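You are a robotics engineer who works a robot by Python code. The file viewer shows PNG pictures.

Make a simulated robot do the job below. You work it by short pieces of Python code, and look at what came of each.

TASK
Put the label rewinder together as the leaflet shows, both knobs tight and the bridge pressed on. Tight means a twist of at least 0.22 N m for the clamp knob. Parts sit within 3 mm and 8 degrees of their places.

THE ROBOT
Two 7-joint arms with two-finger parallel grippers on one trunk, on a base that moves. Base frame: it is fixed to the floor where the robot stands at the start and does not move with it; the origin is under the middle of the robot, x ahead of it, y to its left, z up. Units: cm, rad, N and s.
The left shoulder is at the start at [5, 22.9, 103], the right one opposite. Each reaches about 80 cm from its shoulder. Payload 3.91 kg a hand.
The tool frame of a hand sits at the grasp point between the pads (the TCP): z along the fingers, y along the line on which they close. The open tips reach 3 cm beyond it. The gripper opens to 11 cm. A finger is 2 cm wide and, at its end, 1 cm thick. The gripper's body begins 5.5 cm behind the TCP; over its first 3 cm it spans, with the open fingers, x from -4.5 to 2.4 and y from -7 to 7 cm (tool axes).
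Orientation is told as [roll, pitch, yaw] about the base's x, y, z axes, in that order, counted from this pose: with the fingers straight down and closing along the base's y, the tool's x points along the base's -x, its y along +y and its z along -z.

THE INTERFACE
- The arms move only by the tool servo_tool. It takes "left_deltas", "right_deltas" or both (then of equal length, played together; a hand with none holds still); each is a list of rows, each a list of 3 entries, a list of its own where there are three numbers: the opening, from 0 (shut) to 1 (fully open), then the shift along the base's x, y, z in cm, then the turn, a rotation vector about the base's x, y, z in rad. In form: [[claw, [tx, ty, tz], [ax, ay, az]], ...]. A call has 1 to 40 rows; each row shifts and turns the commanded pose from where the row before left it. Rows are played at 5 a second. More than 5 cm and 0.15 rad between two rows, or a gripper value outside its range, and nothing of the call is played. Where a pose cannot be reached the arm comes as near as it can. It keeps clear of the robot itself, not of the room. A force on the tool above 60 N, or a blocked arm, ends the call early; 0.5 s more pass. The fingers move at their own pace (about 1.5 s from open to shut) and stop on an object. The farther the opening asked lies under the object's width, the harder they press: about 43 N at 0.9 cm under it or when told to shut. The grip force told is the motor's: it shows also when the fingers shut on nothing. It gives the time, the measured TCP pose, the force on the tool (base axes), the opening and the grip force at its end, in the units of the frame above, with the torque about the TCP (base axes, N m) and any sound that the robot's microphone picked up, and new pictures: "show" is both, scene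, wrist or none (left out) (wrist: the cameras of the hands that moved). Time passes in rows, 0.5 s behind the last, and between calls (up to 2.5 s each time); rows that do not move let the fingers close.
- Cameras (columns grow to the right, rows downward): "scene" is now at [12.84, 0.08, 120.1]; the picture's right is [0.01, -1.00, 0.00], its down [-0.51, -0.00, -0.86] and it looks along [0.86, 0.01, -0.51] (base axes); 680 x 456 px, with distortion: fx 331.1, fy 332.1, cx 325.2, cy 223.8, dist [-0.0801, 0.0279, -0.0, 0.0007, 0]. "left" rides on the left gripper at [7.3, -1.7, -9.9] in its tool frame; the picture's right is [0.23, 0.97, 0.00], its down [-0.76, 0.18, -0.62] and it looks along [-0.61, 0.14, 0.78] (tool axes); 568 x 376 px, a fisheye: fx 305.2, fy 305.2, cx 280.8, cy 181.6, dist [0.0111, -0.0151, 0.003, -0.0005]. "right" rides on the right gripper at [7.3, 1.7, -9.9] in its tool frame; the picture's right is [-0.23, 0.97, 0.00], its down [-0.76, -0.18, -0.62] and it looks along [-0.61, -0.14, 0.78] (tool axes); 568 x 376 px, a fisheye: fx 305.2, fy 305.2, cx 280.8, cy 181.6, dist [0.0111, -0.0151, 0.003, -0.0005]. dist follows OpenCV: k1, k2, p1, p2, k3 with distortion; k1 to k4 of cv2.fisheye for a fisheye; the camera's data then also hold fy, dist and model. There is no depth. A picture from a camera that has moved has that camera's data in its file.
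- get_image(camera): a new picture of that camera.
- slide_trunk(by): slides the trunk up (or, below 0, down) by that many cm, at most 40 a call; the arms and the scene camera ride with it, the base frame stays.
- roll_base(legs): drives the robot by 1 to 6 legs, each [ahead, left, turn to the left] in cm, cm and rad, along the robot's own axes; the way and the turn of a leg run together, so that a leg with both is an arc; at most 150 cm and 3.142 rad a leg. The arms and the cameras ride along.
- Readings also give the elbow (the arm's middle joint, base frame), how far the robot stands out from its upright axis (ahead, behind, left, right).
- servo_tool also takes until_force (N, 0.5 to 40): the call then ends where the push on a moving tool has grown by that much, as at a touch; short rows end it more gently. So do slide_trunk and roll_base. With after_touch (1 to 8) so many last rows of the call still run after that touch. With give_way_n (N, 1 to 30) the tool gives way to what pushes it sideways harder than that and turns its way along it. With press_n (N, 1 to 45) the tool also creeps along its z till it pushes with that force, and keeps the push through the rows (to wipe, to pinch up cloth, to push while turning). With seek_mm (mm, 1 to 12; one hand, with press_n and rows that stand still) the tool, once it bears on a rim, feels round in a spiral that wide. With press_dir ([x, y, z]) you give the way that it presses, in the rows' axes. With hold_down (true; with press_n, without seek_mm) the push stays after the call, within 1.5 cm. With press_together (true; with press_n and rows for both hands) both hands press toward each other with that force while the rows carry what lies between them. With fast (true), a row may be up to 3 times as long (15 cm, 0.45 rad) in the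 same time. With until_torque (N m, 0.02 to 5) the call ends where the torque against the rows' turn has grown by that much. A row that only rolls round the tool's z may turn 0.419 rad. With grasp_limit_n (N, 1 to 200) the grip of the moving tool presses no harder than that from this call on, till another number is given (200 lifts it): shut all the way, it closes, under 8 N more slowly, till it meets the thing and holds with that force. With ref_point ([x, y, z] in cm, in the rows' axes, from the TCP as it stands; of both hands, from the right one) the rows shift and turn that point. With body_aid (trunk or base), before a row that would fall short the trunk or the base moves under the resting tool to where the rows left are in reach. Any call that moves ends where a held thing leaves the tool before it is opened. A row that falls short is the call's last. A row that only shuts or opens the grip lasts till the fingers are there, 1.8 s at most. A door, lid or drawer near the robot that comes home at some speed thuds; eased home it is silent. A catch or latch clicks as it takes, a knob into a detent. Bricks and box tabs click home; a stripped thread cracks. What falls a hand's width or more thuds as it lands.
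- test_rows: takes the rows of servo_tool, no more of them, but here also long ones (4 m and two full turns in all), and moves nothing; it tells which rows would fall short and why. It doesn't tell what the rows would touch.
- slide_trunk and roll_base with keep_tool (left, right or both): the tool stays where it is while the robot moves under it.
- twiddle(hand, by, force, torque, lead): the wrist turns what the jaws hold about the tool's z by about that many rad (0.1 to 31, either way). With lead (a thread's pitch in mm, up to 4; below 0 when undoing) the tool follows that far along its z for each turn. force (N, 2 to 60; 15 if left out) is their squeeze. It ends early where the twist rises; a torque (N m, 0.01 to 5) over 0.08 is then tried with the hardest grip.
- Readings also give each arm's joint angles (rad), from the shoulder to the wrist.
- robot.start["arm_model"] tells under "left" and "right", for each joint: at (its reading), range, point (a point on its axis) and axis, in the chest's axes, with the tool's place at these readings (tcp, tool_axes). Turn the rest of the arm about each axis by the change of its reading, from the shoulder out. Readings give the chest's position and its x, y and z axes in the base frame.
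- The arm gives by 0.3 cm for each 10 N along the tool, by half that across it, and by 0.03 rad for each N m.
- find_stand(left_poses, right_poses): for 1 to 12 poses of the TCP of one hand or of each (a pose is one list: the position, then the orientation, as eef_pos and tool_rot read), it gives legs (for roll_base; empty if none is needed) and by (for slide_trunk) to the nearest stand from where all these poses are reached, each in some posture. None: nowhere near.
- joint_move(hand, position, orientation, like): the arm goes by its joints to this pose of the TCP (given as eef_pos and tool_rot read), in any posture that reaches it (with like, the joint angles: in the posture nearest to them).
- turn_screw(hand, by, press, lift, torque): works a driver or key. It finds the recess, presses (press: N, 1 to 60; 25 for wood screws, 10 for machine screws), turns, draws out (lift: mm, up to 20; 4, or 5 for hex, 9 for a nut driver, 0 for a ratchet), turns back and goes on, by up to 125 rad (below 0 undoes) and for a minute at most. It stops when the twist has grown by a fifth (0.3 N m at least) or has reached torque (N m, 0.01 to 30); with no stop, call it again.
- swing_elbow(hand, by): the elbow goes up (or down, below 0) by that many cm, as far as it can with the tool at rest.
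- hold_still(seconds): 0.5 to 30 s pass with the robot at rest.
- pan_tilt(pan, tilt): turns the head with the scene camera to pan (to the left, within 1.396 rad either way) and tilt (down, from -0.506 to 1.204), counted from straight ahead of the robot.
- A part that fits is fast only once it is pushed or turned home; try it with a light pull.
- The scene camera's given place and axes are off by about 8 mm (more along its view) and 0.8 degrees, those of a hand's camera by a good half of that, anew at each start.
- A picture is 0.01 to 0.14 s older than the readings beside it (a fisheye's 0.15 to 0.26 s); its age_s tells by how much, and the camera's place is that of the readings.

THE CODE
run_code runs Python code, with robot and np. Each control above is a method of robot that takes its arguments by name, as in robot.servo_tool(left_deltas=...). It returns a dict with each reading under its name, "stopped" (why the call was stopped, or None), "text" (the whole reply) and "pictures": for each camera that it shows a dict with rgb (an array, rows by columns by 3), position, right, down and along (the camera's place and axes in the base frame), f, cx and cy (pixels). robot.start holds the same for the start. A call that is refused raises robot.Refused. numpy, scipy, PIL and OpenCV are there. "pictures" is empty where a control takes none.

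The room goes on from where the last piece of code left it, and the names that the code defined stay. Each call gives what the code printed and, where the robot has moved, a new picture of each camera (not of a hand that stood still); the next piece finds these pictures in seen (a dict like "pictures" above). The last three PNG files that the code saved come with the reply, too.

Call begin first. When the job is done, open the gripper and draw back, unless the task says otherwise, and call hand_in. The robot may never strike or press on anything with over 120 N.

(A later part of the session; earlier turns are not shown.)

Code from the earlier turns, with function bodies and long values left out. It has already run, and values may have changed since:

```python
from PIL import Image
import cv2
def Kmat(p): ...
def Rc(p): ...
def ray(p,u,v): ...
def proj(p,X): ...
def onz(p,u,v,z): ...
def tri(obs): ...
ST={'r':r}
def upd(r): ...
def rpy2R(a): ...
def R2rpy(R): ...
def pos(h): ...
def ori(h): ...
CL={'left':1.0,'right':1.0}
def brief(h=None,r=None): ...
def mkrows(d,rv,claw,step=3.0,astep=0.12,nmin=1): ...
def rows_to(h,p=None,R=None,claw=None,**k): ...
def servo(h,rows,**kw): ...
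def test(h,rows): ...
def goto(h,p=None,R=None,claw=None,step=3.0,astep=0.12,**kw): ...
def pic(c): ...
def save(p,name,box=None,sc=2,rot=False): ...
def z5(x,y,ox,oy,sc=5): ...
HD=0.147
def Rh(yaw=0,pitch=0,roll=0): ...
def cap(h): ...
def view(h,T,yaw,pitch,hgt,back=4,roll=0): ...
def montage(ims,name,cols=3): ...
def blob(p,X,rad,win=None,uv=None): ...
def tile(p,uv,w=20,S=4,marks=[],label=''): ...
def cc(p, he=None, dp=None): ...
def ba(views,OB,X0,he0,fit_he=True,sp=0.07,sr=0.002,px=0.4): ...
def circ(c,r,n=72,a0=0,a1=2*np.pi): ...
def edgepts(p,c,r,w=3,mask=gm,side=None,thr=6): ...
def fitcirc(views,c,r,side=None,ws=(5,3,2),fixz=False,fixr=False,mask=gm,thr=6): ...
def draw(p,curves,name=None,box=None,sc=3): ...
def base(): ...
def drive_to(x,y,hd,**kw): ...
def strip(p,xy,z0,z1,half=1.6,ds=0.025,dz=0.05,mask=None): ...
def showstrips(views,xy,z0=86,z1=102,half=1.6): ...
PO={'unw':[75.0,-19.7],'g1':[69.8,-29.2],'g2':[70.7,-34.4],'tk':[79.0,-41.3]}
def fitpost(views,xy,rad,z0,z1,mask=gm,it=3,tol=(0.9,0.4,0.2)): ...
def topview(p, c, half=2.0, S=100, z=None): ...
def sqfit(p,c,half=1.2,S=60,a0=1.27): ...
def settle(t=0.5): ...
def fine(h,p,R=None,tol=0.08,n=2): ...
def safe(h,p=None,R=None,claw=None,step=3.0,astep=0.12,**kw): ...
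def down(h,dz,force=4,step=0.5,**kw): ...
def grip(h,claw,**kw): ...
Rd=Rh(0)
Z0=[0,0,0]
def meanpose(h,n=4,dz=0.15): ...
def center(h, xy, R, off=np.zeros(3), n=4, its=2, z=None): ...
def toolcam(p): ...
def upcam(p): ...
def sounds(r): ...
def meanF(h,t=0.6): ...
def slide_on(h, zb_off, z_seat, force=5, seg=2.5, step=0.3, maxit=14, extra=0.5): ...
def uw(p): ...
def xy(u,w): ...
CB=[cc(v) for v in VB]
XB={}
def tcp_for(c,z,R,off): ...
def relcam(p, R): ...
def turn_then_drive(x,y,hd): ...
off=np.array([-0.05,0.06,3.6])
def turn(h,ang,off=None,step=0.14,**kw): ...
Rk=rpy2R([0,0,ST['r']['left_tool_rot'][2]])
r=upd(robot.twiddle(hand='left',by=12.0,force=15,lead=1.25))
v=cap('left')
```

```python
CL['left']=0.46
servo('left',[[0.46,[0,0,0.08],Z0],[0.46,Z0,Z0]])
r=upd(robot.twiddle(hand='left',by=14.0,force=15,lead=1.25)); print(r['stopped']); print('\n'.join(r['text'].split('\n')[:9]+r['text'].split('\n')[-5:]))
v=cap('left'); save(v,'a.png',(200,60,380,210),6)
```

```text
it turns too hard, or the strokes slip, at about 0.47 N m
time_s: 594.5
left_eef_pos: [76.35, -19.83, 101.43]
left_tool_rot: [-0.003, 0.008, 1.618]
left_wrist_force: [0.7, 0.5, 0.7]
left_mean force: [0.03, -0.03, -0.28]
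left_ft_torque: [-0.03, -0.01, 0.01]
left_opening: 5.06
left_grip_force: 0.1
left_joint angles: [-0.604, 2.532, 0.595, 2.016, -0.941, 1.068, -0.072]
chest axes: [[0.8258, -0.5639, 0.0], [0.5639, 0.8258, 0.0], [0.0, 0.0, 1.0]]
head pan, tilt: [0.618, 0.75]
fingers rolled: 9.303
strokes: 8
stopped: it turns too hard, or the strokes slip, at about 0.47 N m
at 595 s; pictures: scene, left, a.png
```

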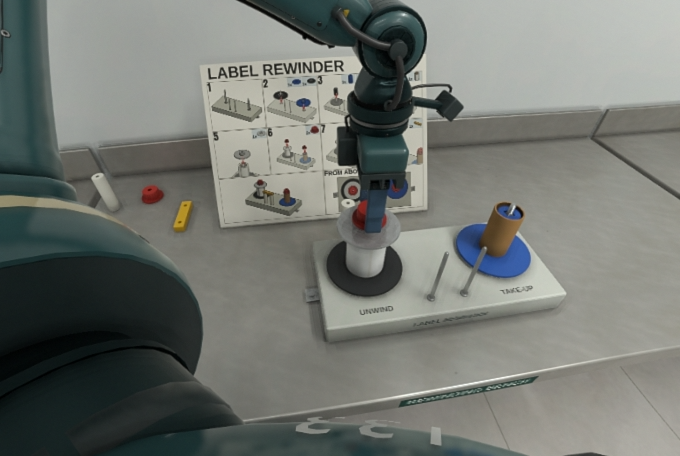

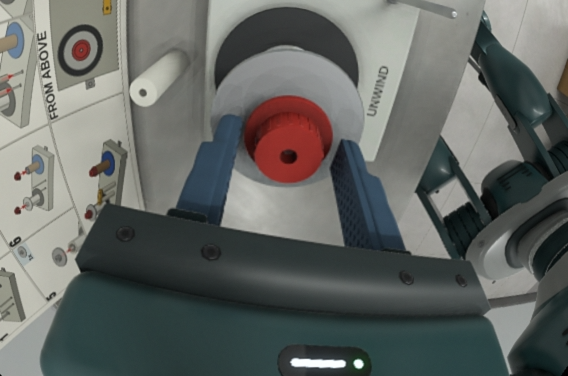

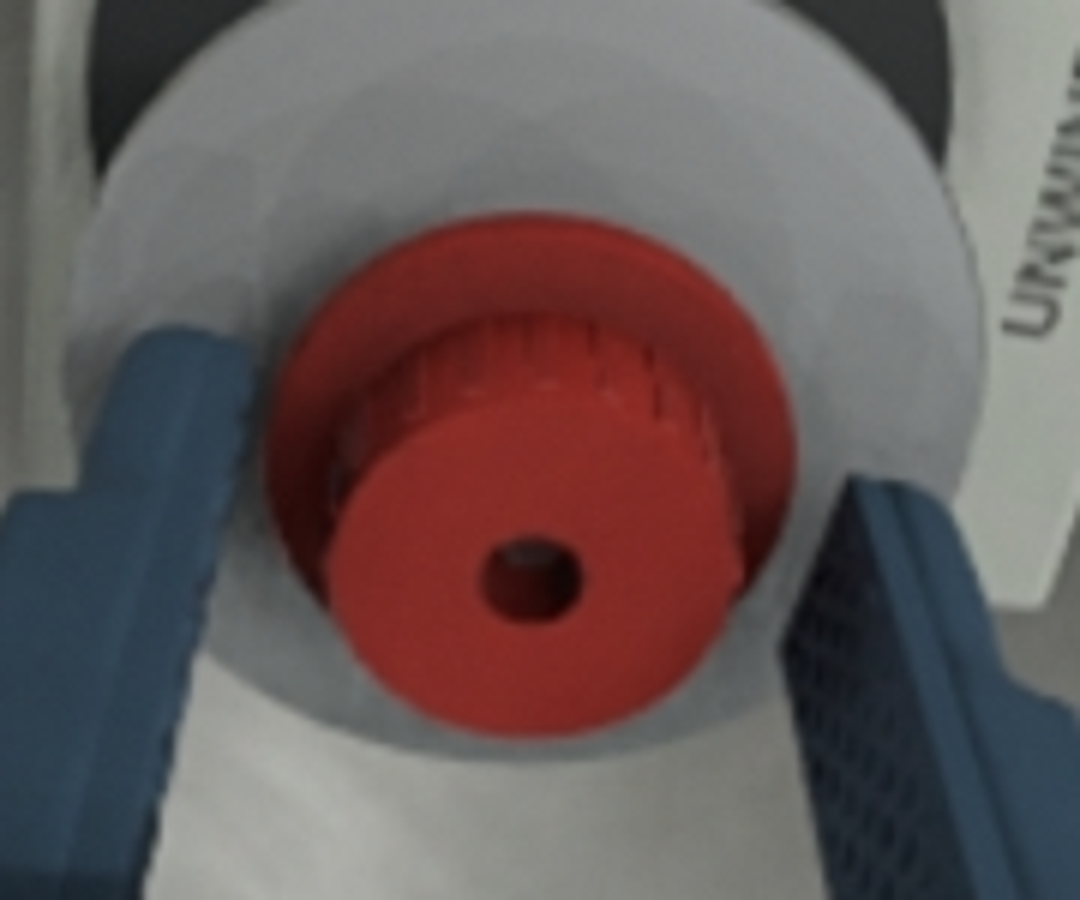

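```python
print(r['text'][-600:]); print(r.keys())
def torque_check(h,lim=0.27,stepa=0.004,n=14):
    y0=ST['r'][h+'_tool_rot'][2]
    for i in range(n):
        r=servo(h,[[CL[h],Z0,[0,0,-stepa]],[CL[h],Z0,Z0],[CL[h],Z0,Z0]])
        T=[r[h+'_ft_torque'][2]]+[robot.hold_still(seconds=0.5)[h+'_ft_torque'][2] for k in range(2)]
        print(i,'turned %.3f'%(y0-r[h+'_tool_rot'][2]),'Tz %.3f'%np.mean(T),'F',r[h+'_wrist_force'],sounds(r) or '')
        if np.mean(T)>lim: break
    return i+1
r=grip('left',0.0,grasp_limit_n=35); brief('left')
k=torque_check('left')
```

```text
]
right_mean force: [-0.09, 0.17, 0.14]
right_ft_torque: [0.01, 0.03, 0.01]
right_opening: 11.01
right_grip_force: 0.0
right_joint angles: [2.953, 1.035, -2.304, 1.665, -0.93, 2.005, -2.621]
right_elbow: [11.61, -59.63, 129.62]
trunk travel left (down, up): [-35.2, 15.1]
robot x, y, heading: [31.27, -14.33, -0.597]
stands out: [48.5, 29.5, 46.9, 55.9]
chest position: [31.48, -13.98, 113.14]
chest axes: [[0.8258, -0.5639, 0.0], [0.5639, 0.8258, 0.0], [0.0, 0.0, 1.0]]
head pan, tilt: [0.618, 0.75]
fingers rolled: 9.303
strokes: 8
stopped: it turns too hard, or the strokes slip, at about 0.47 N m
dict_keys(['stopped', 'text', 'time_s', 'left_eef_pos', 'left_tool_rot', 'left_wrist_force', 'left_mean force', 'left_ft_torque', 'left_opening', 'left_grip_force', 'left_joint angles', 'left_elbow', 'right_eef_pos', 'right_tool_rot', 'right_wrist_force', 'right_mean force', 'right_ft_torque', 'right_opening', 'right_grip_force', 'right_joint angles', 'right_elbow', 'trunk travel left (down, up)', 'robot x, y, heading', 'stands out', 'chest position', 'chest axes', 'head pan, tilt', 'fingers rolled', 'strokes', 'pictures'])
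left pos [76.35, -19.83, 101.43] rot [-0.003, 0.008, 1.618] F [0.8, 0.4, 0.9] T [0.02, 0.01, 0.02] open 3.08 grip 32.5 elb [71.26, 6.66, 133.65] stopped None
0 turned 0.001 Tz 0.180 F [-0.2, -0.1, -0.6] 
1 turned 0.008 Tz 0.093 F [-0.9, -0.9, 0.7] 
2 turned 0.010 Tz 0.163 F [-1.1, -0.5, 0.3] 
3 turned 0.012 Tz 0.120 F [-0.3, -1.0, -0.1] 
4 turned 0.014 Tz 0.167 F [0.2, 0.1, 1.1] 
5 turned 0.021 Tz 0.170 F [-1.3, 0.0, 0.0] 
6 turned 0.025 Tz 0.090 F [0.3, -0.2, 0.3] 
7 turned 0.026 Tz 0.157 F [0.6, 0.5, 0.8] 
8 turned 0.030 Tz 0.160 F [-0.3, 1.0, -0.1] 
9 turned 0.038 Tz 0.173 F [-0.5, -0.1, -0.5] 
10 turned 0.041 Tz 0.100 F [-0.3, -0.6, 0.5] 
11 turned 0.041 Tz 0.150 F [-0.4, -0.7, -0.3] 
12 turned 0.047 Tz 0.163 F [0.6, 0.3, -0.2] 
13 turned 0.051 Tz 0.153 F [-0.8, -0.1, 0.0]
at 620 s; pictures: scene, left
```

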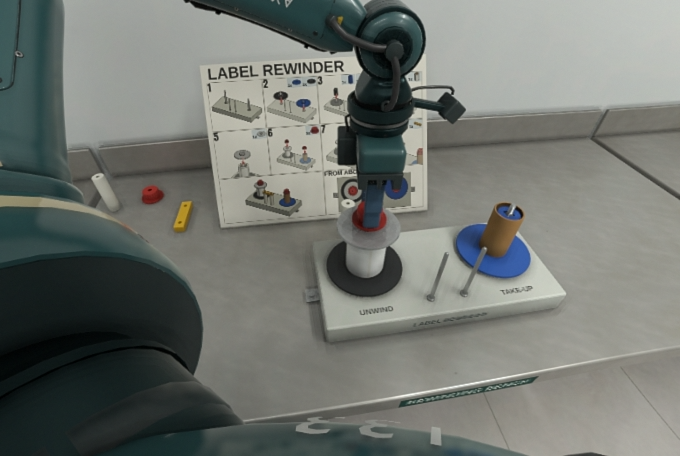

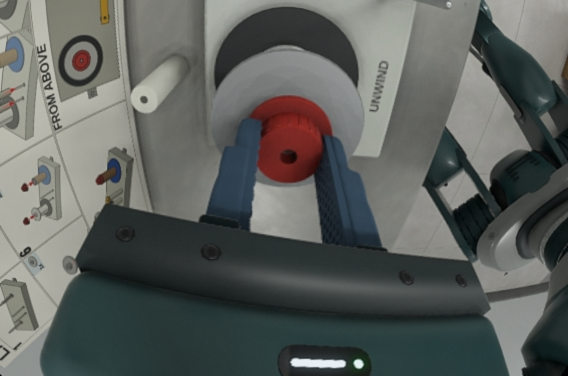

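```python
va=cap('left'); T0=[robot.hold_still(seconds=0.5)['left_ft_torque'][2] for k in range(3)]; print(T0)
r=servo('left',[[0,Z0,[0,0,-0.02]]]*20,until_torque=0.2); brief('left'); print(sounds(r),r['time_s'])
for k in range(6):
    r=settle(); print(r['time_s'],r['left_ft_torque'],r['left_tool_rot'])
vb=cap('left')
def unroll(p,c,rad,z0,z1,a0=0,a1=2*np.pi,S=120):
    A=np.arange(a0,a1,1/(S*rad)); Z=np.arange(z1,z0,-1/S); AA,ZZ=np.meshgrid(A,Z)
    P=np.c_[c[0]+rad*np.cos(AA.ravel()),c[1]+rad*np.sin(AA.ravel()),ZZ.ravel()]
    U=proj(p,P).astype(np.float32)
    return cv2.remap(p['rgb'],U[:,0].reshape(AA.shape),U[:,1].reshape(AA.shape),cv2.INTER_CUBIC)
ims=[unroll(cc(v_),[76.25,-19.8],1.58,98.1,100.1,1.6+np.pi-1.2,1.6+np.pi+1.2,250) for v_ in (v,va,vb)]
Image.fromarray(np.clip(np.vstack(ims).astype(float)*1.8,0,255).astype(np.uint8)).save('a.png')
```

```text
[0.12, 0.09, 0.09]
left pos [76.35, -19.84, 101.43] rot [-0.004, 0.004, 1.545] F [-0.8, -0.5, 0.7] T [0.02, -0.02, -0.22] open 3.07 grip 32.1 elb [73.52, 8.52, 130.49] stopped stopped in row 3 (left hand): the torque grew by the amount asked; the commanded pose is now the measured one
[] 621.9
622.4 [0.0, 0.04, -0.14] [-0.004, 0.006, 1.55]
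622.9 [0.0, 0.0, -0.15] [-0.004, 0.007, 1.552]
623.4 [0.0, -0.02, -0.1] [-0.004, 0.007, 1.552]
623.9 [-0.04, 0.03, -0.09] [-0.004, 0.007, 1.554]
624.4 [-0.01, 0.01, -0.06] [-0.004, 0.007, 1.554]
624.9 [-0.02, 0.02, -0.09] [-0.004, 0.007, 1.554]
at 625 s; pictures: scene, a.png
```

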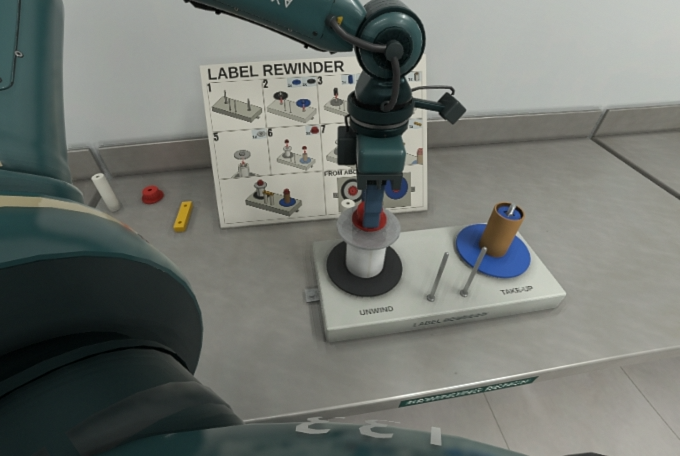

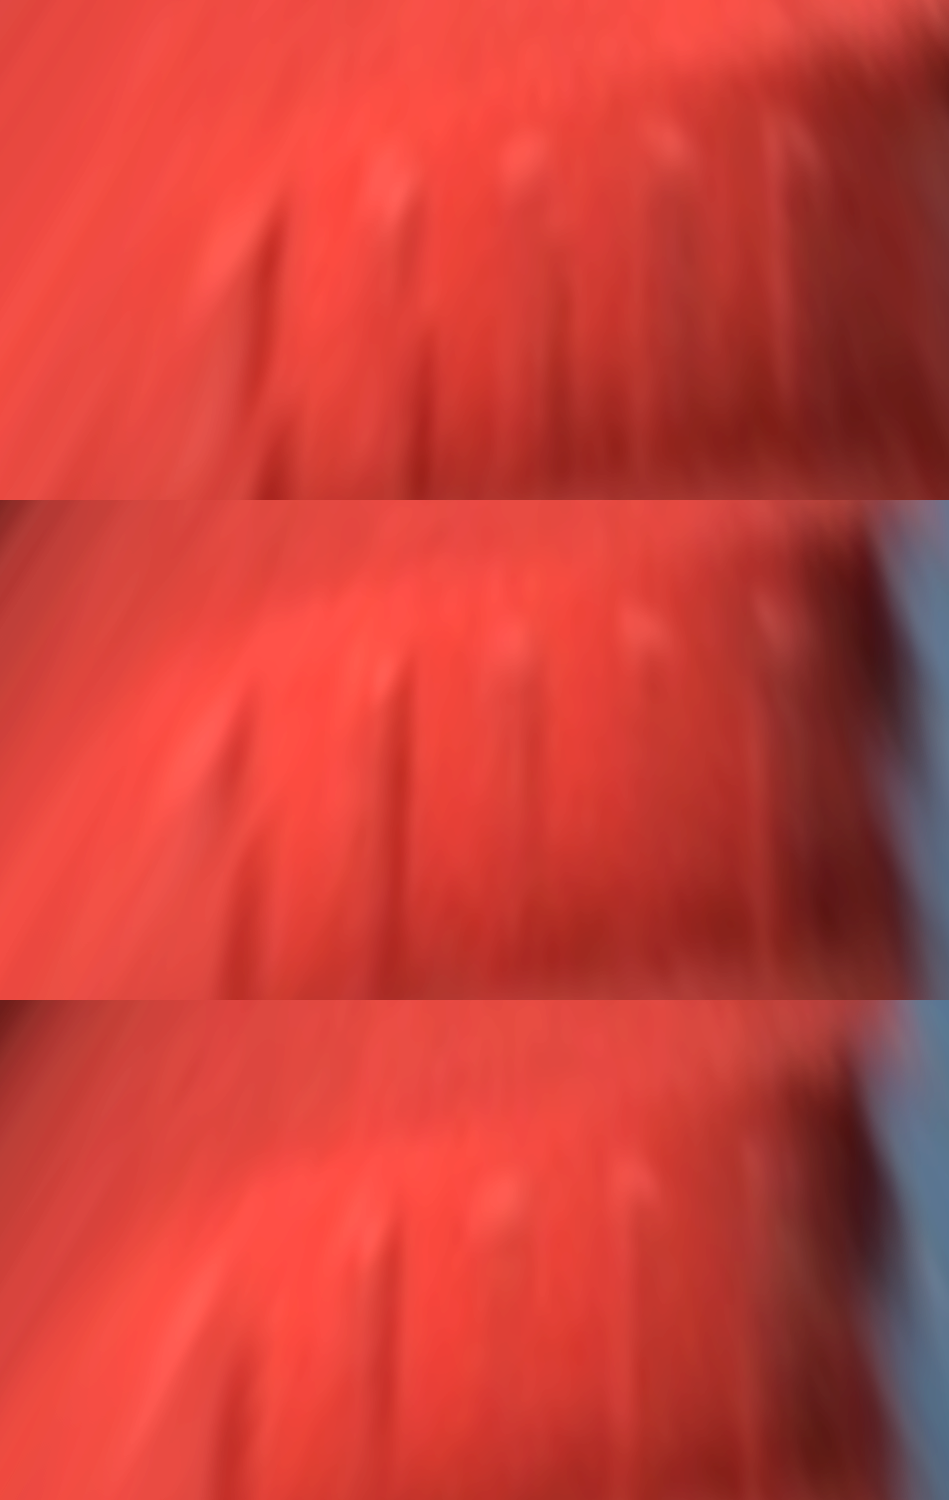

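```python
r=servo('left',[[0,Z0,[0,0,-0.013]]]); print(r['time_s'],r['left_ft_torque'],r['left_tool_rot'],sounds(r))
for k in range(3):
    r=settle(); print(r['time_s'],r['left_ft_torque'],r['left_tool_rot'])
vc=cap('left')
Image.fromarray(np.clip(np.vstack([np.array(Image.fromarray(v_['rgb'][105:150,245:335]).resize((900,450),Image.BICUBIC)) for v_ in (v,va,vc)]).astype(float)*1.8,0,255).astype(np.uint8)).save('a.png')
```

```text
625.4 [0.04, -0.02, 0.18] [-0.004, 0.007, 1.554] []
625.9 [0.01, -0.01, 0.19] [-0.004, 0.007, 1.552]
626.4 [-0.02, 0.0, 0.15] [-0.003, 0.005, 1.55]
626.9 [0.0, 0.01, 0.12] [-0.003, 0.005, 1.549]
at 627 s; pictures: scene, a.png
```

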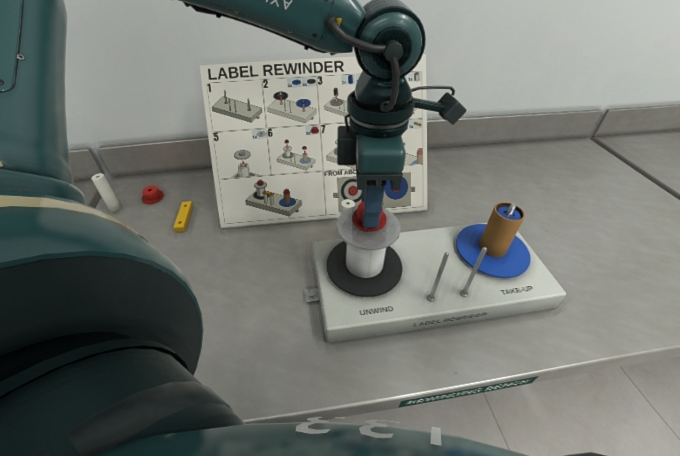

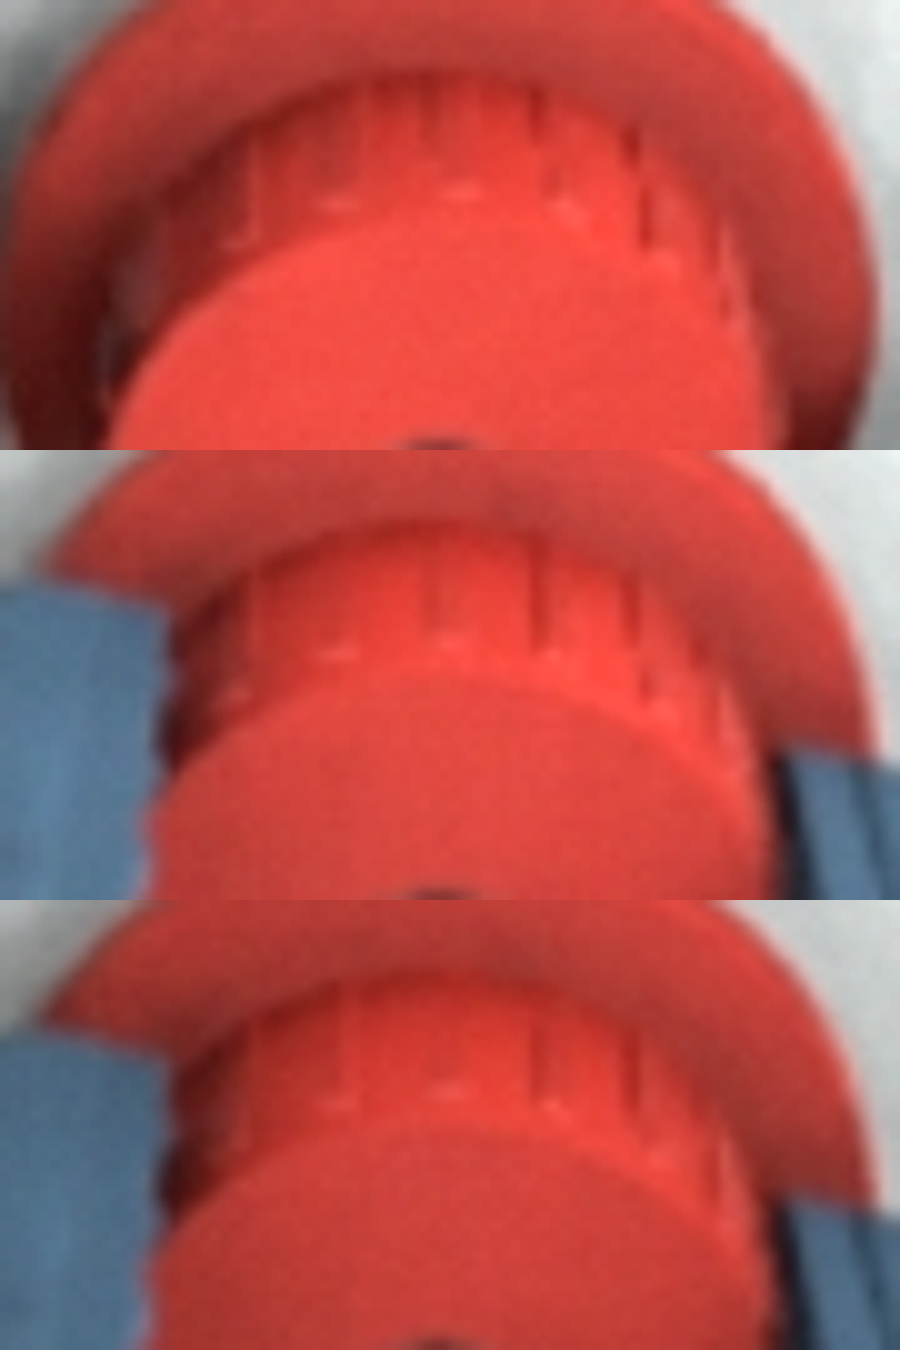

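```python
r=settle(); print(r['time_s'],r['left_ft_torque'],r['left_tool_rot'])
r=servo('left',[[0,Z0,[0,0,-0.012]]]); print(r['time_s'],r['left_ft_torque'],r['left_tool_rot'],sounds(r))
if r['left_ft_torque'][2]<0.28:
    r=servo('left',[[0,Z0,[0,0,-0.012]]]); print(r['time_s'],r['left_ft_torque'],r['left_tool_rot'],sounds(r))
for k in range(3):
    r=settle(); print(r['time_s'],r['left_ft_torque'],r['left_tool_rot'])
```

```text
627.4 [0.01, -0.03, 0.12] [-0.003, 0.005, 1.549]
628.0 [-0.02, -0.02, 0.39] [-0.005, 0.006, 1.544] []
628.5 [-0.05, 0.02, 0.35] [-0.004, 0.005, 1.54]
629.0 [-0.04, -0.05, 0.25] [-0.004, 0.005, 1.538]
629.5 [0.02, -0.04, 0.17] [-0.004, 0.005, 1.537]
at 629 s; pictures: scene
```

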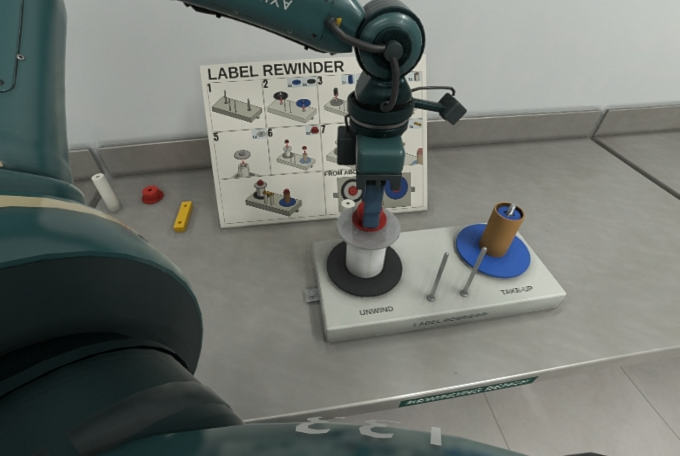

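```python
r=grip('left',0.45); print(sounds(r))
safe('left',pos('left')+[0,0,5],step=1.5)
c=np.array([99.31,25.665])
safe('left',[78,-2,105],Rd,claw=0.39); print(ST['r']['left_joint angles'],ST['r']['left_elbow'])
safe('left',[84,16,101],Rd); print(ST['r']['left_joint angles'],ST['r']['left_elbow'])
safe('left',[*c,97.5],Rd); print(ST['r']['left_joint angles'],ST['r']['left_elbow'])
safe('left',[*c,89.8],Rd,step=1.5); center('left',c,Rd)
v=cap('left');q=cc(v); b=blob(q,[*c,85.55],0.4,win=14); print(onz(q,*b,85.55)); save(v,'a.png',(200,60,380,210),6); brief('left')
```

```text
[]
[-0.422, 1.682, 0.763, 2.187, -1.29, 1.787, -1.691] [68.49, 25.76, 117.15]
[-0.812, 1.237, 1.248, 1.895, -1.663, 2.025, -2.379] [60.6, 30.08, 106.94]
[-0.927, 1.649, 0.946, 0.967, -1.546, 1.607, -2.932] [69.22, 25.31, 115.07]
center err [0.012 0.035 0.   ] [ 0.002 -0.001 -0.   ]
[99.079 25.704 85.55 ]
left pos [99.34, 25.59, 89.84] rot [-0.002, 0.002, 0.147] F [-0.7, -0.1, -0.2] T [-0.01, -0.01, -0.02] open 4.23 grip 0.1 elb [70.09, 24.57, 115.54] stopped None
at 642 s; pictures: scene, left, a.png
```

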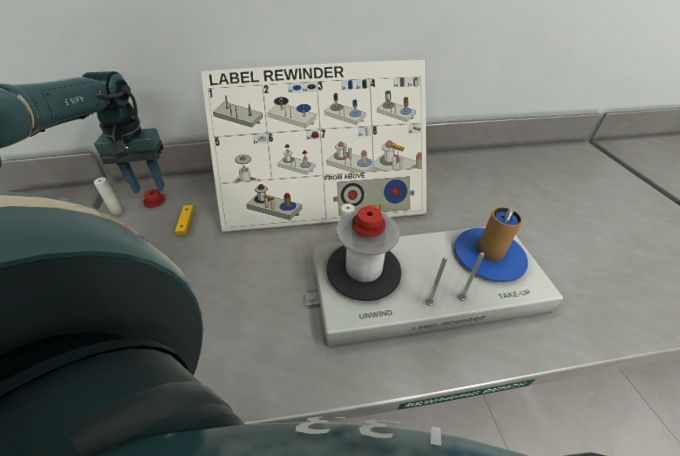

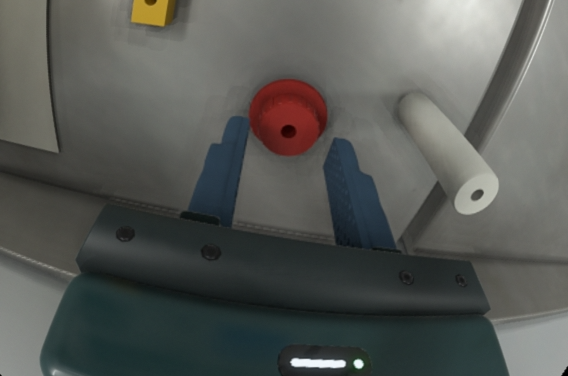

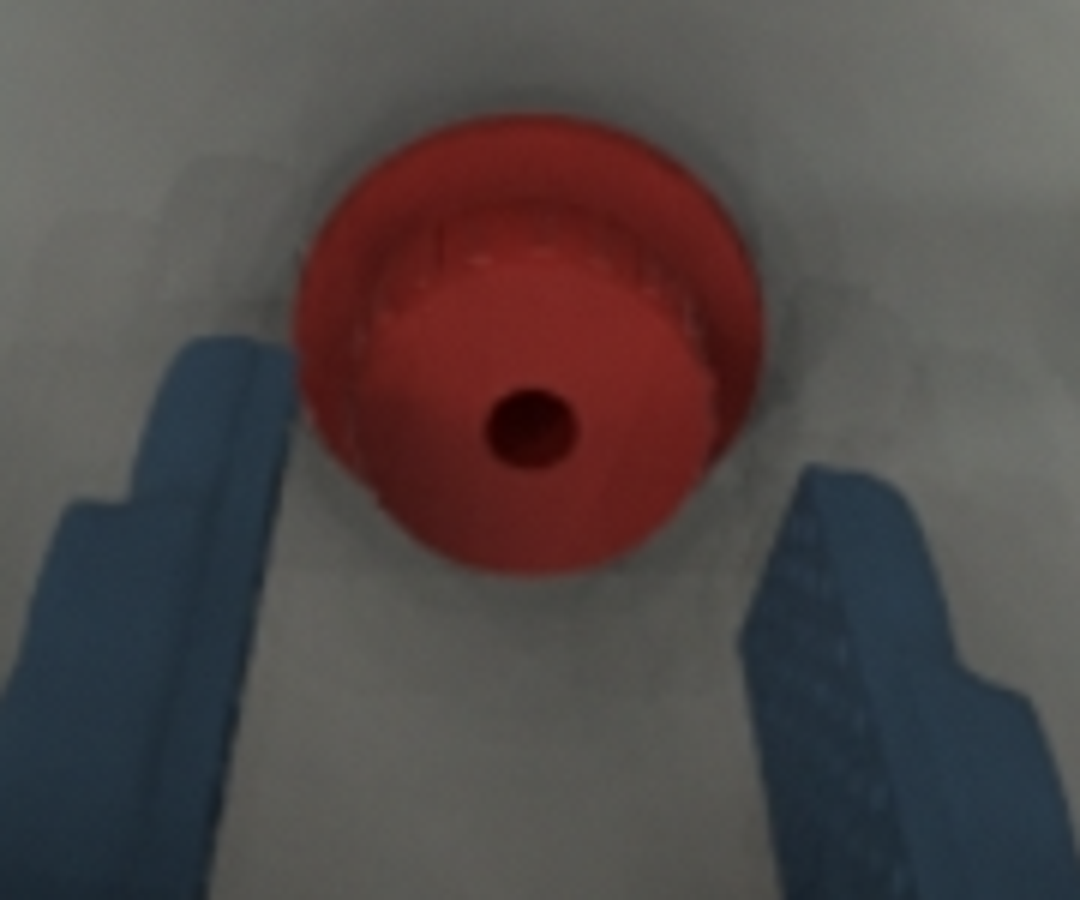

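```python
b=blob(q,XB['roller1'],0.33,win=10); print('roller1',b,onz(q,*b,91.83),tri([(q,*b),(CB[0],365,221),(CB[1],349,173),(CB[3],346,192)]))
Vroll=(q,b)
servo('left',[[CL['left'],[-0.17,0.06,0],Z0],[CL['left'],Z0,Z0]])
r=down('left',3.3,force=3,step=0.25); brief('left')
assert pos('left')[2]<87.2
servo('left',[[CL['left'],[0,0,0.18],Z0],[CL['left'],Z0,Z0]])
r=grip('left',0.0,grasp_limit_n=30); brief('left')
r=goto('left',pos('left')+[0,0,3],step=0.7); print(meanF('left')); brief('left')
v=cap('left'); u=upcam(v); zt=85.55-87.13; zb=83.5-87.13
ft=fitcirc([u],[0,0,zt],0.42,None,fixz=True,mask=None,ws=(3,2)); print(zt,ft)
f=fitcirc([u],[0,0,zt],1.66,'far',fixr=True,fixz=True,mask=None,ws=(3,2)); print(f)
f2=fitcirc([u],[0,0,zb],2.42,'near',fixr=True,fixz=True,mask=None,ws=(3,2)); print(f2)
draw(u,[circ(ft[0],ft[1],24),circ(f[0],f[1],48),circ(f2[0],f2[1],48)],'a.png',(210,70,370,210),5);
```

```text
roller1 (np.float64(476.73569725864127), np.float64(194.51564362336114)) [95.392 32.919 91.83 ] (array([95.407, 32.732, 91.994]), [[-1.1, 1.5], [0.1, 0.0], [-0.3, -0.3], [0.8, -0.1]])
left pos [99.12, 25.64, 86.92] rot [-0.002, 0.002, 0.147] F [0.5, -0.1, -0.7] T [-0.01, -0.02, -0.02] open 4.23 grip 0.1 elb [71.12, 23.76, 116.14] stopped stopped in row 13 (left hand): the force on the tool changed by as much as was asked; the commanded pose now lies on the row's line, as far along as the tool got
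left pos [99.24, 25.74, 87.18] rot [-0.002, 0.002, 0.147] F [-0.7, -0.3, -0.3] T [-0.01, -0.01, 0.01] open 3.22 grip 28.6 elb [70.73, 23.49, 115.89] stopped None
[ 0.07 -0.12 -0.84]
left pos [99.13, 25.75, 90.15] rot [-0.002, 0.002, 0.147] F [0.2, 0.4, -0.2] T [-0.04, -0.02, 0.02] open 3.22 grip 28.2 elb [69.55, 24.72, 116.3] stopped None
-1.5799999999999983 (array([ 0.182, -0.061, -1.58 ]), np.float64(0.4306971830208667), np.float64(0.005959635489736909), 74)
(array([ 0.157, -0.064, -1.58 ]), np.float64(1.6599701784416374), np.float64(0.012249154156661501), 42)
(array([ 0.214, -0.062, -3.63 ]), np.float64(2.4199957341098517), np.float64(0.009091466093028355), 29)
at 649 s; pictures: scene, left, a.png
```

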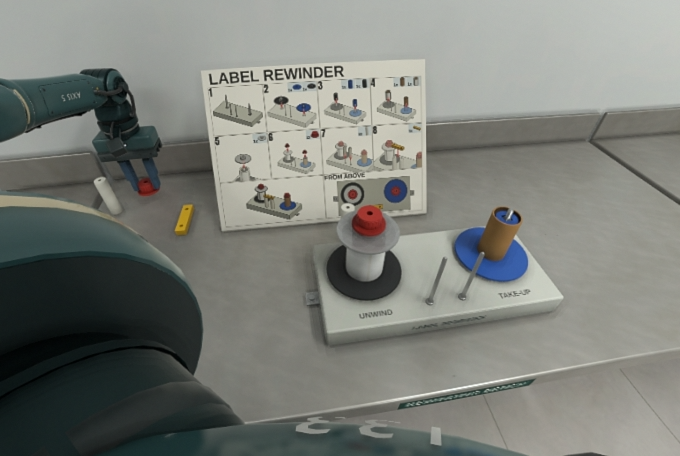

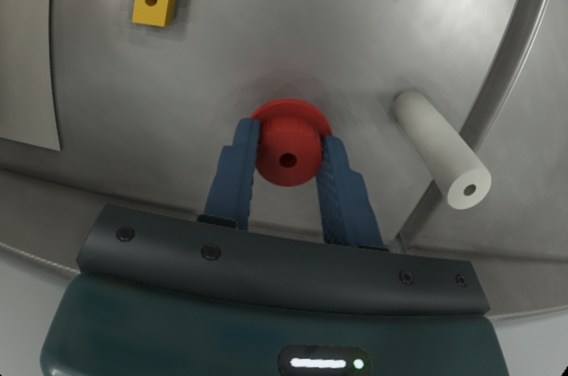

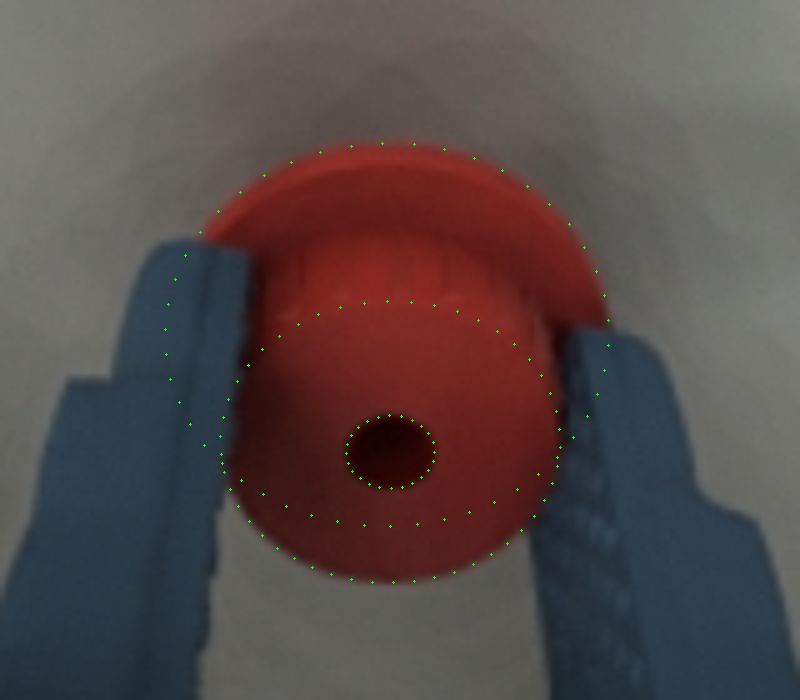

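```python
off=np.array([-0.14,-0.06,3.6])
safe('left',[99.1,25.5,97],Rd,step=2)
safe('left',[84,16,101],Rd)
safe('left',[78,-2,106],Rd); print(ST['r']['left_joint angles'],ST['r']['left_elbow'])
rows=mkrows(np.array([76,-15,108])-pos('left'),Z0,0)+mkrows(np.r_[PO['tk'],108]-[76,-15,108],Z0,0)+mkrows([0,0,-8],Z0,0)
print(test('left',rows))
```

```text
[-0.735, 1.663, 1.119, 2.178, -1.29, 1.841, -1.674] [68.9, 25.25, 116.35]
left hand would fall short: row 10, 11, 12, 13, 14 (row 10: joint 1, 2 at its end (1 is at the shoulder); short by 0.6 cm and 0.0 rad; another posture of the arm reaches the last pose; with body_aid the robot looks for a place from which the rows are in reach)
at 654 s; pictures: scene, left
```

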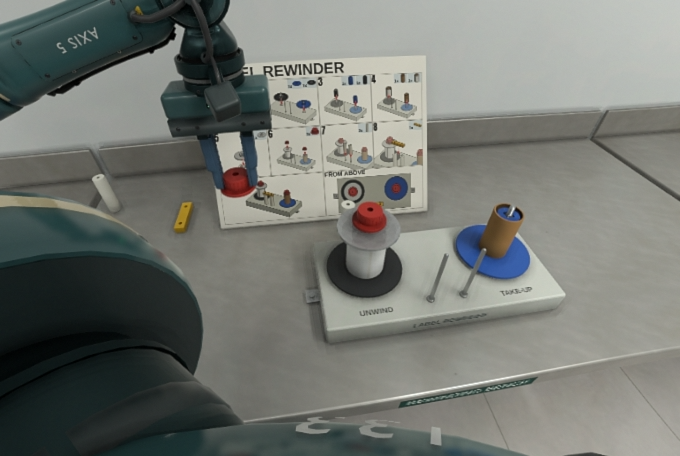

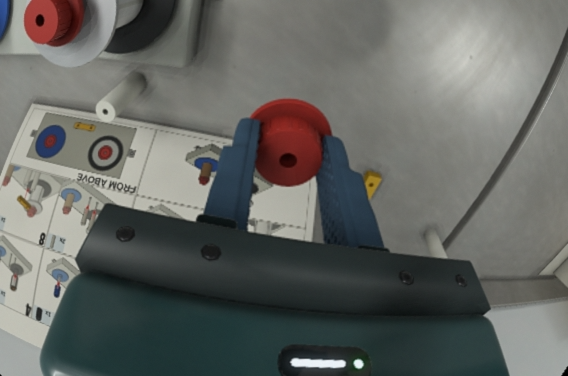

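```python
j=ST['r']['left_joint angles']; like=[j[0]+np.pi,np.pi-j[1],j[2]-np.pi,*j[3:]]
r=upd(robot.joint_move(hand='left',position=[77.5,-2.0,106.5],orientation=[0,0,HD],like=[float(a) for a in like])); brief('left'); print(r['left_joint angles'],sounds(r))
rows=mkrows(np.array([76,-15,108])-pos('left'),Z0,0)+mkrows(np.r_[PO['tk'],108]-[76,-15,108],Z0,0)+mkrows([0,0,-8],Z0,0)
print(test('left',rows))
```

```text
Traceback (most recent call last):
  File "code68", line 3, in <module>
    r=upd(robot.joint_move(hand='left',position=[77.5,-2.0,106.5],orientation=[0,0,HD],like=[float(a) for a in like])); brief('left'); print(r['left_joint angles'],sounds(r))
          ~~~~~~~~~~~~~~~~^^^^^^^^^^^^^^^^^^^^^^^^^^^^^^^^^^^^^^^^^^^^^^^^^^^^^^^^^^^^^^^^^^^^^^^^^^^^^^^^^^^^^^^^^^^
Refused: it found no way there; nothing moved
at 654 s; pictures: scene
```

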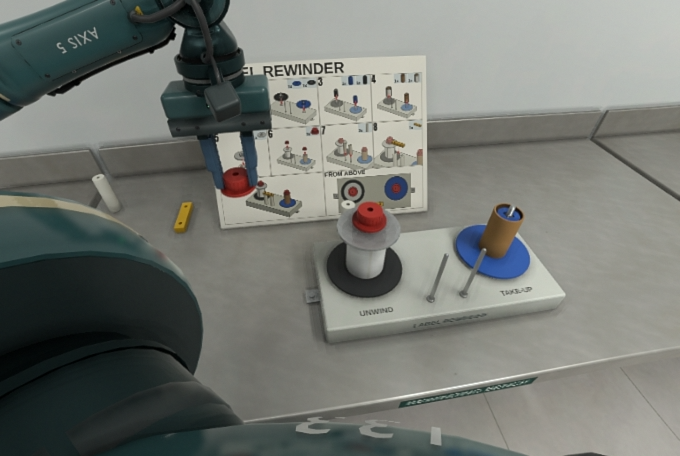

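```python
def JA(): return np.array(ST['r']['left_joint angles'])
for i in range(4):
    if JA()[1]<1.59: break
    servo('left',[[0,[0,0.9,0],Z0],[0,Z0,Z0]]); print(pos('left'),JA(),ST['r']['left_elbow'])
j=JA(); like=[j[0]+np.pi,np.pi-j[1],j[2]-np.pi,*j[3:]]
try:
    r=upd(robot.joint_move(hand='left',position=(pos('left')+[0,0,0.5]).tolist(),orientation=[0,0,HD],like=[float(a) for a in like])); brief('left'); print(r['left_joint angles'],sounds(r))
except robot.Refused as e: print(e)
```

```text
[ 77.99  -1.16 105.93] [-0.724  1.632  1.121  2.18  -1.3    1.864 -1.696] [68.4, 25.75, 115.9]
[ 77.98  -0.18 106.02] [-0.712  1.6    1.124  2.182 -1.307  1.892 -1.717] [68.17, 26.41, 115.06]
[ 77.94   0.68 105.95] [-0.703  1.567  1.127  2.187 -1.319  1.916 -1.74 ] [67.6, 26.71, 114.26]
left pos [77.92, 0.61, 106.5] rot [0.002, 0.002, 0.148] F [-0.4, 0.4, 0.7] T [-0.01, 0.0, -0.04] open 3.22 grip 28.0 elb [67.39, 26.69, 114.44] stopped None
[-0.691, 1.576, 1.134, 2.18, -1.304, 1.929, -1.733] []
at 662 s; pictures: scene, left
```

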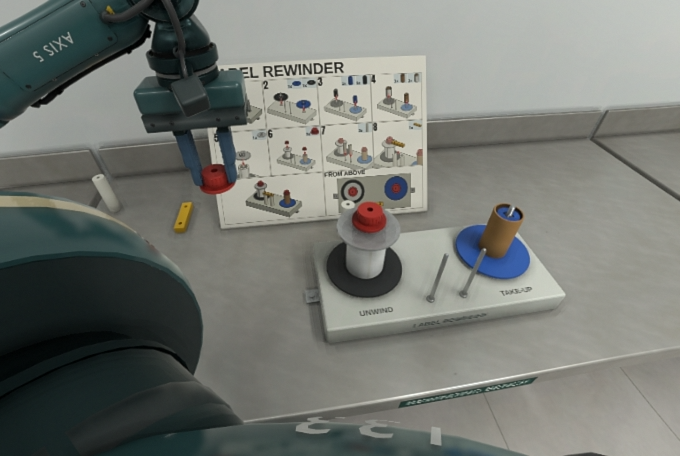

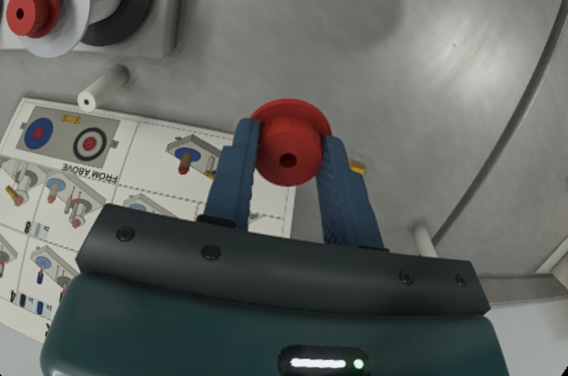

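```python
safe('left',[80,0,103],Rd)
r=upd(robot.swing_elbow(hand='left',by=-8)); print(pos('left'),JA(),r['left_elbow'],r['stopped'])
for i in range(3):
    safe('left',pos('left')+[0.5,-2.5,0.7],Rd); print(pos('left'),JA(),ST['r']['left_elbow'])
```

```text
[ 79.94   0.13 102.85] [-0.752  1.583  1.047  2.147 -1.4    1.815 -1.789] [68.07, 26.42, 114.19] None
[ 80.57  -2.36 103.74] [-0.757  1.686  1.033  2.119 -1.361  1.754 -1.74 ] [69.54, 24.92, 116.68]
[ 80.92  -5.   104.33] [-0.771  1.791  1.025  2.07  -1.316  1.7   -1.707] [70.72, 23.13, 118.75]
[ 81.36  -7.41 105.04] [-0.789  1.895  1.025  2.018 -1.274  1.656 -1.677] [71.98, 20.79, 120.83]
at 665 s; pictures: scene, left
```

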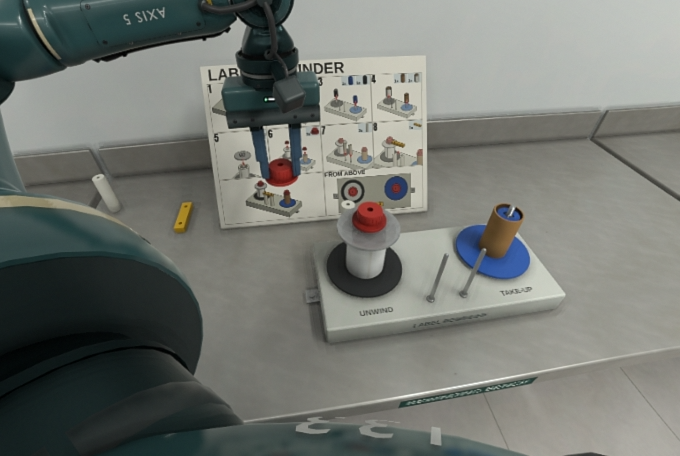

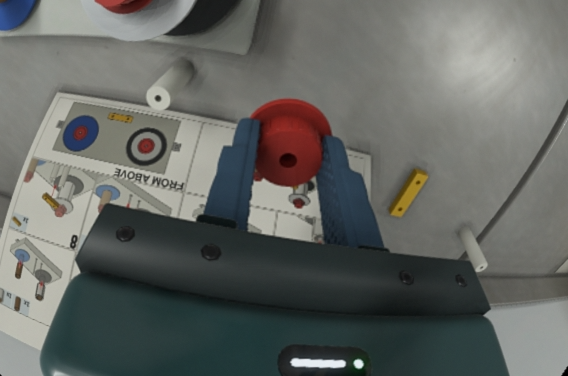

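```python
safe('left',[80,12,99],Rd); print(pos('left'),JA(),ST['r']['left_elbow'])
r=upd(robot.swing_elbow(hand='left',by=-6)); print(pos('left'),JA(),r['left_elbow'],r['stopped'])
```

```text
[80.16 12.   99.09] [-0.747  1.166  1.134  2.117 -1.66   2.012 -2.204] [59.6, 29.94, 105.68]
[80.16 11.97 99.08] [-0.747  1.168  1.133  2.117 -1.658  2.012 -2.203] [59.6, 29.94, 105.68] None
at 667 s; pictures: scene, left
```

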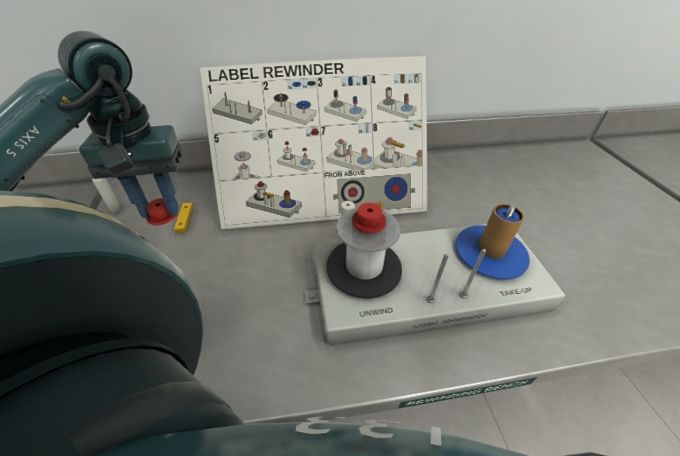

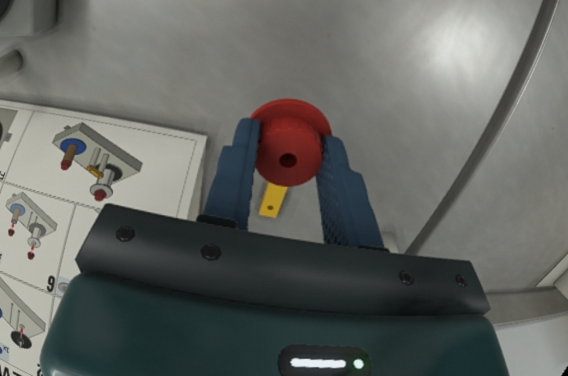

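```python
safe('left',[80,8,92],Rd); print(pos('left'),JA(),ST['r']['left_elbow'])
for p_ in ([80,8,92],[80,4,92],[80,0,92],[80,-3,92]):
    safe('left',p_,Rd,step=2)
    dz=102-ST['r']['left_elbow'][2]
    if dz<-0.5: r=upd(robot.swing_elbow(hand='left',by=float(dz)))
    print(pos('left'),JA(),ST['r']['left_elbow'],ST['r']['stopped'])
```

```text
[80.05  7.91 91.93] [-0.787  1.199  0.873  2.164 -1.761  1.758 -2.096] [60.26, 29.71, 106.13]
[80.13  8.17 91.99] [-0.538  1.089  0.738  2.162 -1.84   1.906 -2.142] [59.78, 28.34, 101.78] None
[79.89  3.91 92.01] [-0.37   1.196  0.515  2.19  -1.794  1.868 -1.97 ] [63.26, 27.56, 102.64] None
[80.08  0.07 91.92] [-0.038  1.216  0.166  2.185 -1.796  1.873 -1.852] [66.17, 25.26, 102.72] None
[79.9  -3.05 92.28] [ 0.223  1.178 -0.093  2.176 -1.815  1.901 -1.768] [68.23, 22.94, 101.55] None
at 675 s; pictures: scene, left
```

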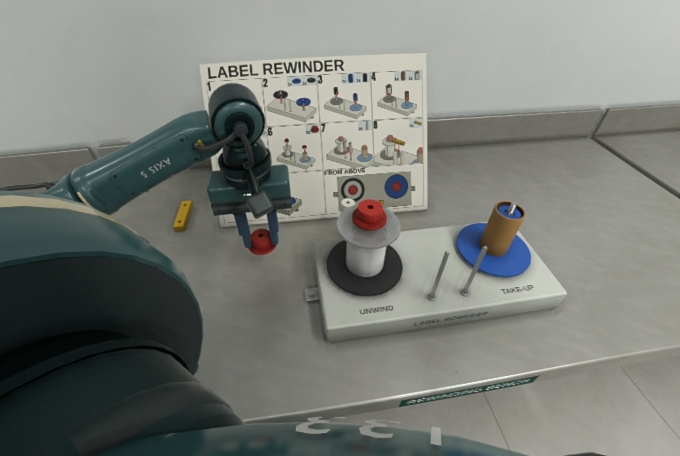

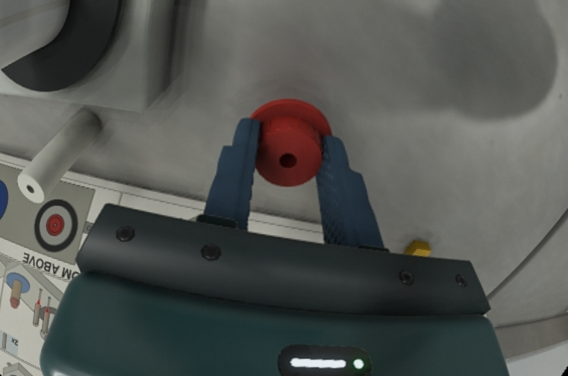

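```python
for p_ in ([80,-5,97],[80,-6,102],[79,-8,107]):
    safe('left',p_,Rd,step=1.5); print(pos('left'),JA(),ST['r']['left_elbow'],ST['r']['stopped'])
rows=mkrows(np.array([77,-15,108])-pos('left'),Z0,0)+mkrows(np.r_[PO['tk'],108]-[77,-15,108],Z0,0)+mkrows([0,0,-8],Z0,0)
print(test('left',rows))
```

```text
[79.8  -5.03 96.69] [ 0.625  1.244 -0.387  2.159 -1.651  1.93  -1.662] [71.2, 21.77, 105.39] None
[ 80.14  -6.05 102.19] [ 1.019  1.253 -0.644  2.107 -1.511  1.993 -1.607] [73.25, 20.26, 108.63] None
[ 78.9   -7.95 107.12] [ 1.452  1.218 -0.976  2.072 -1.361  2.009 -1.508] [74.7, 18.85, 112.63] None
every row is in reach
at 679 s; pictures: scene, left
```

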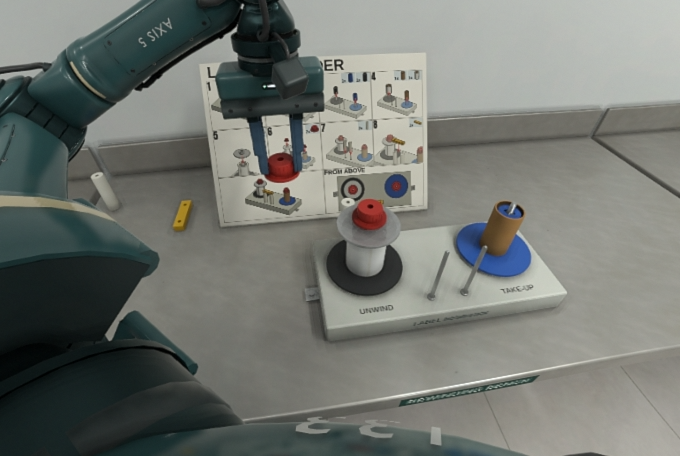

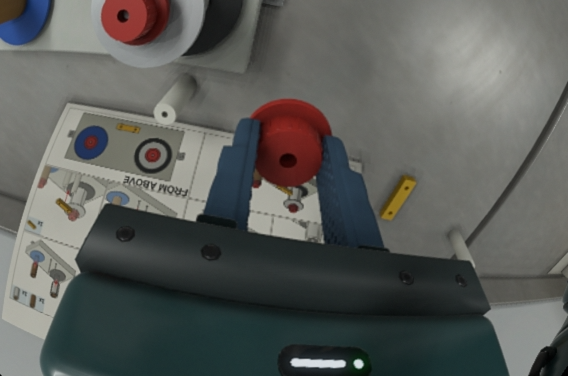

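```python
safe('left',[77,-15,108],Rd,step=2.5); print(JA(),ST['r']['left_elbow'])
safe('left',[*PO['tk'],108],Rd,step=2.5); print(JA(),ST['r']['left_elbow'])
r=upd(robot.swing_elbow(hand='left',by=6)); print(JA(),ST['r']['left_elbow'])
safe('left',[*PO['tk'],104],Rd,step=2.5); settle(); va=cap('left')
n=int((2.55-JA()[6])/0.28)
r=servo('left',[[0,Z0,[0,0,0.28]]]*n); settle(); brief('left'); print(JA())
vb=cap('left')
for v_ in (va,vb):
    q=cc(v_); print(fitcirc([q],[*PO['tk'],88.25],5.95,'near',fixr=True,fixz=True,mask=None,ws=(3,2)))
u=upcam(vb); print(fitcirc([u],[0.1,0,zt],0.42,None,fixz=True,mask=None,ws=(3,2)))
```

```text
[ 1.632  1.005 -1.178  2.016 -1.337  1.955 -1.333] [77.73, 12.64, 115.06]
[ 1.791  0.157 -1.477  1.018 -1.449  1.792 -1.511] [74.83, -12.5, 120.09]
[ 2.028  0.12  -1.946  1.011 -1.023  1.566 -1.593] [73.1, -12.31, 125.98]
left pos [79.3, -41.4, 103.89] rot [0.002, 0.001, -2.224] F [-0.1, -0.2, -0.4] T [0.02, 0.01, 0.01] open 3.22 grip 28.5 elb [71.78, -12.84, 127.36] stopped None
[ 2.089  0.084 -2.19   1.089 -0.843  1.379  2.281]
(array([ 79.537, -41.422,  88.25 ]), np.float64(5.95000006077074), np.float64(0.006116140661704517), 18)
(array([ 79.676, -41.495,  88.25 ]), np.float64(5.95000011767584), np.float64(0.011506362859563524), 17)
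(array([-0.018,  0.151, -1.58 ]), np.float64(0.4239248299733617), np.float64(0.006336054652206963), 74)
at 688 s; pictures: scene, left
```

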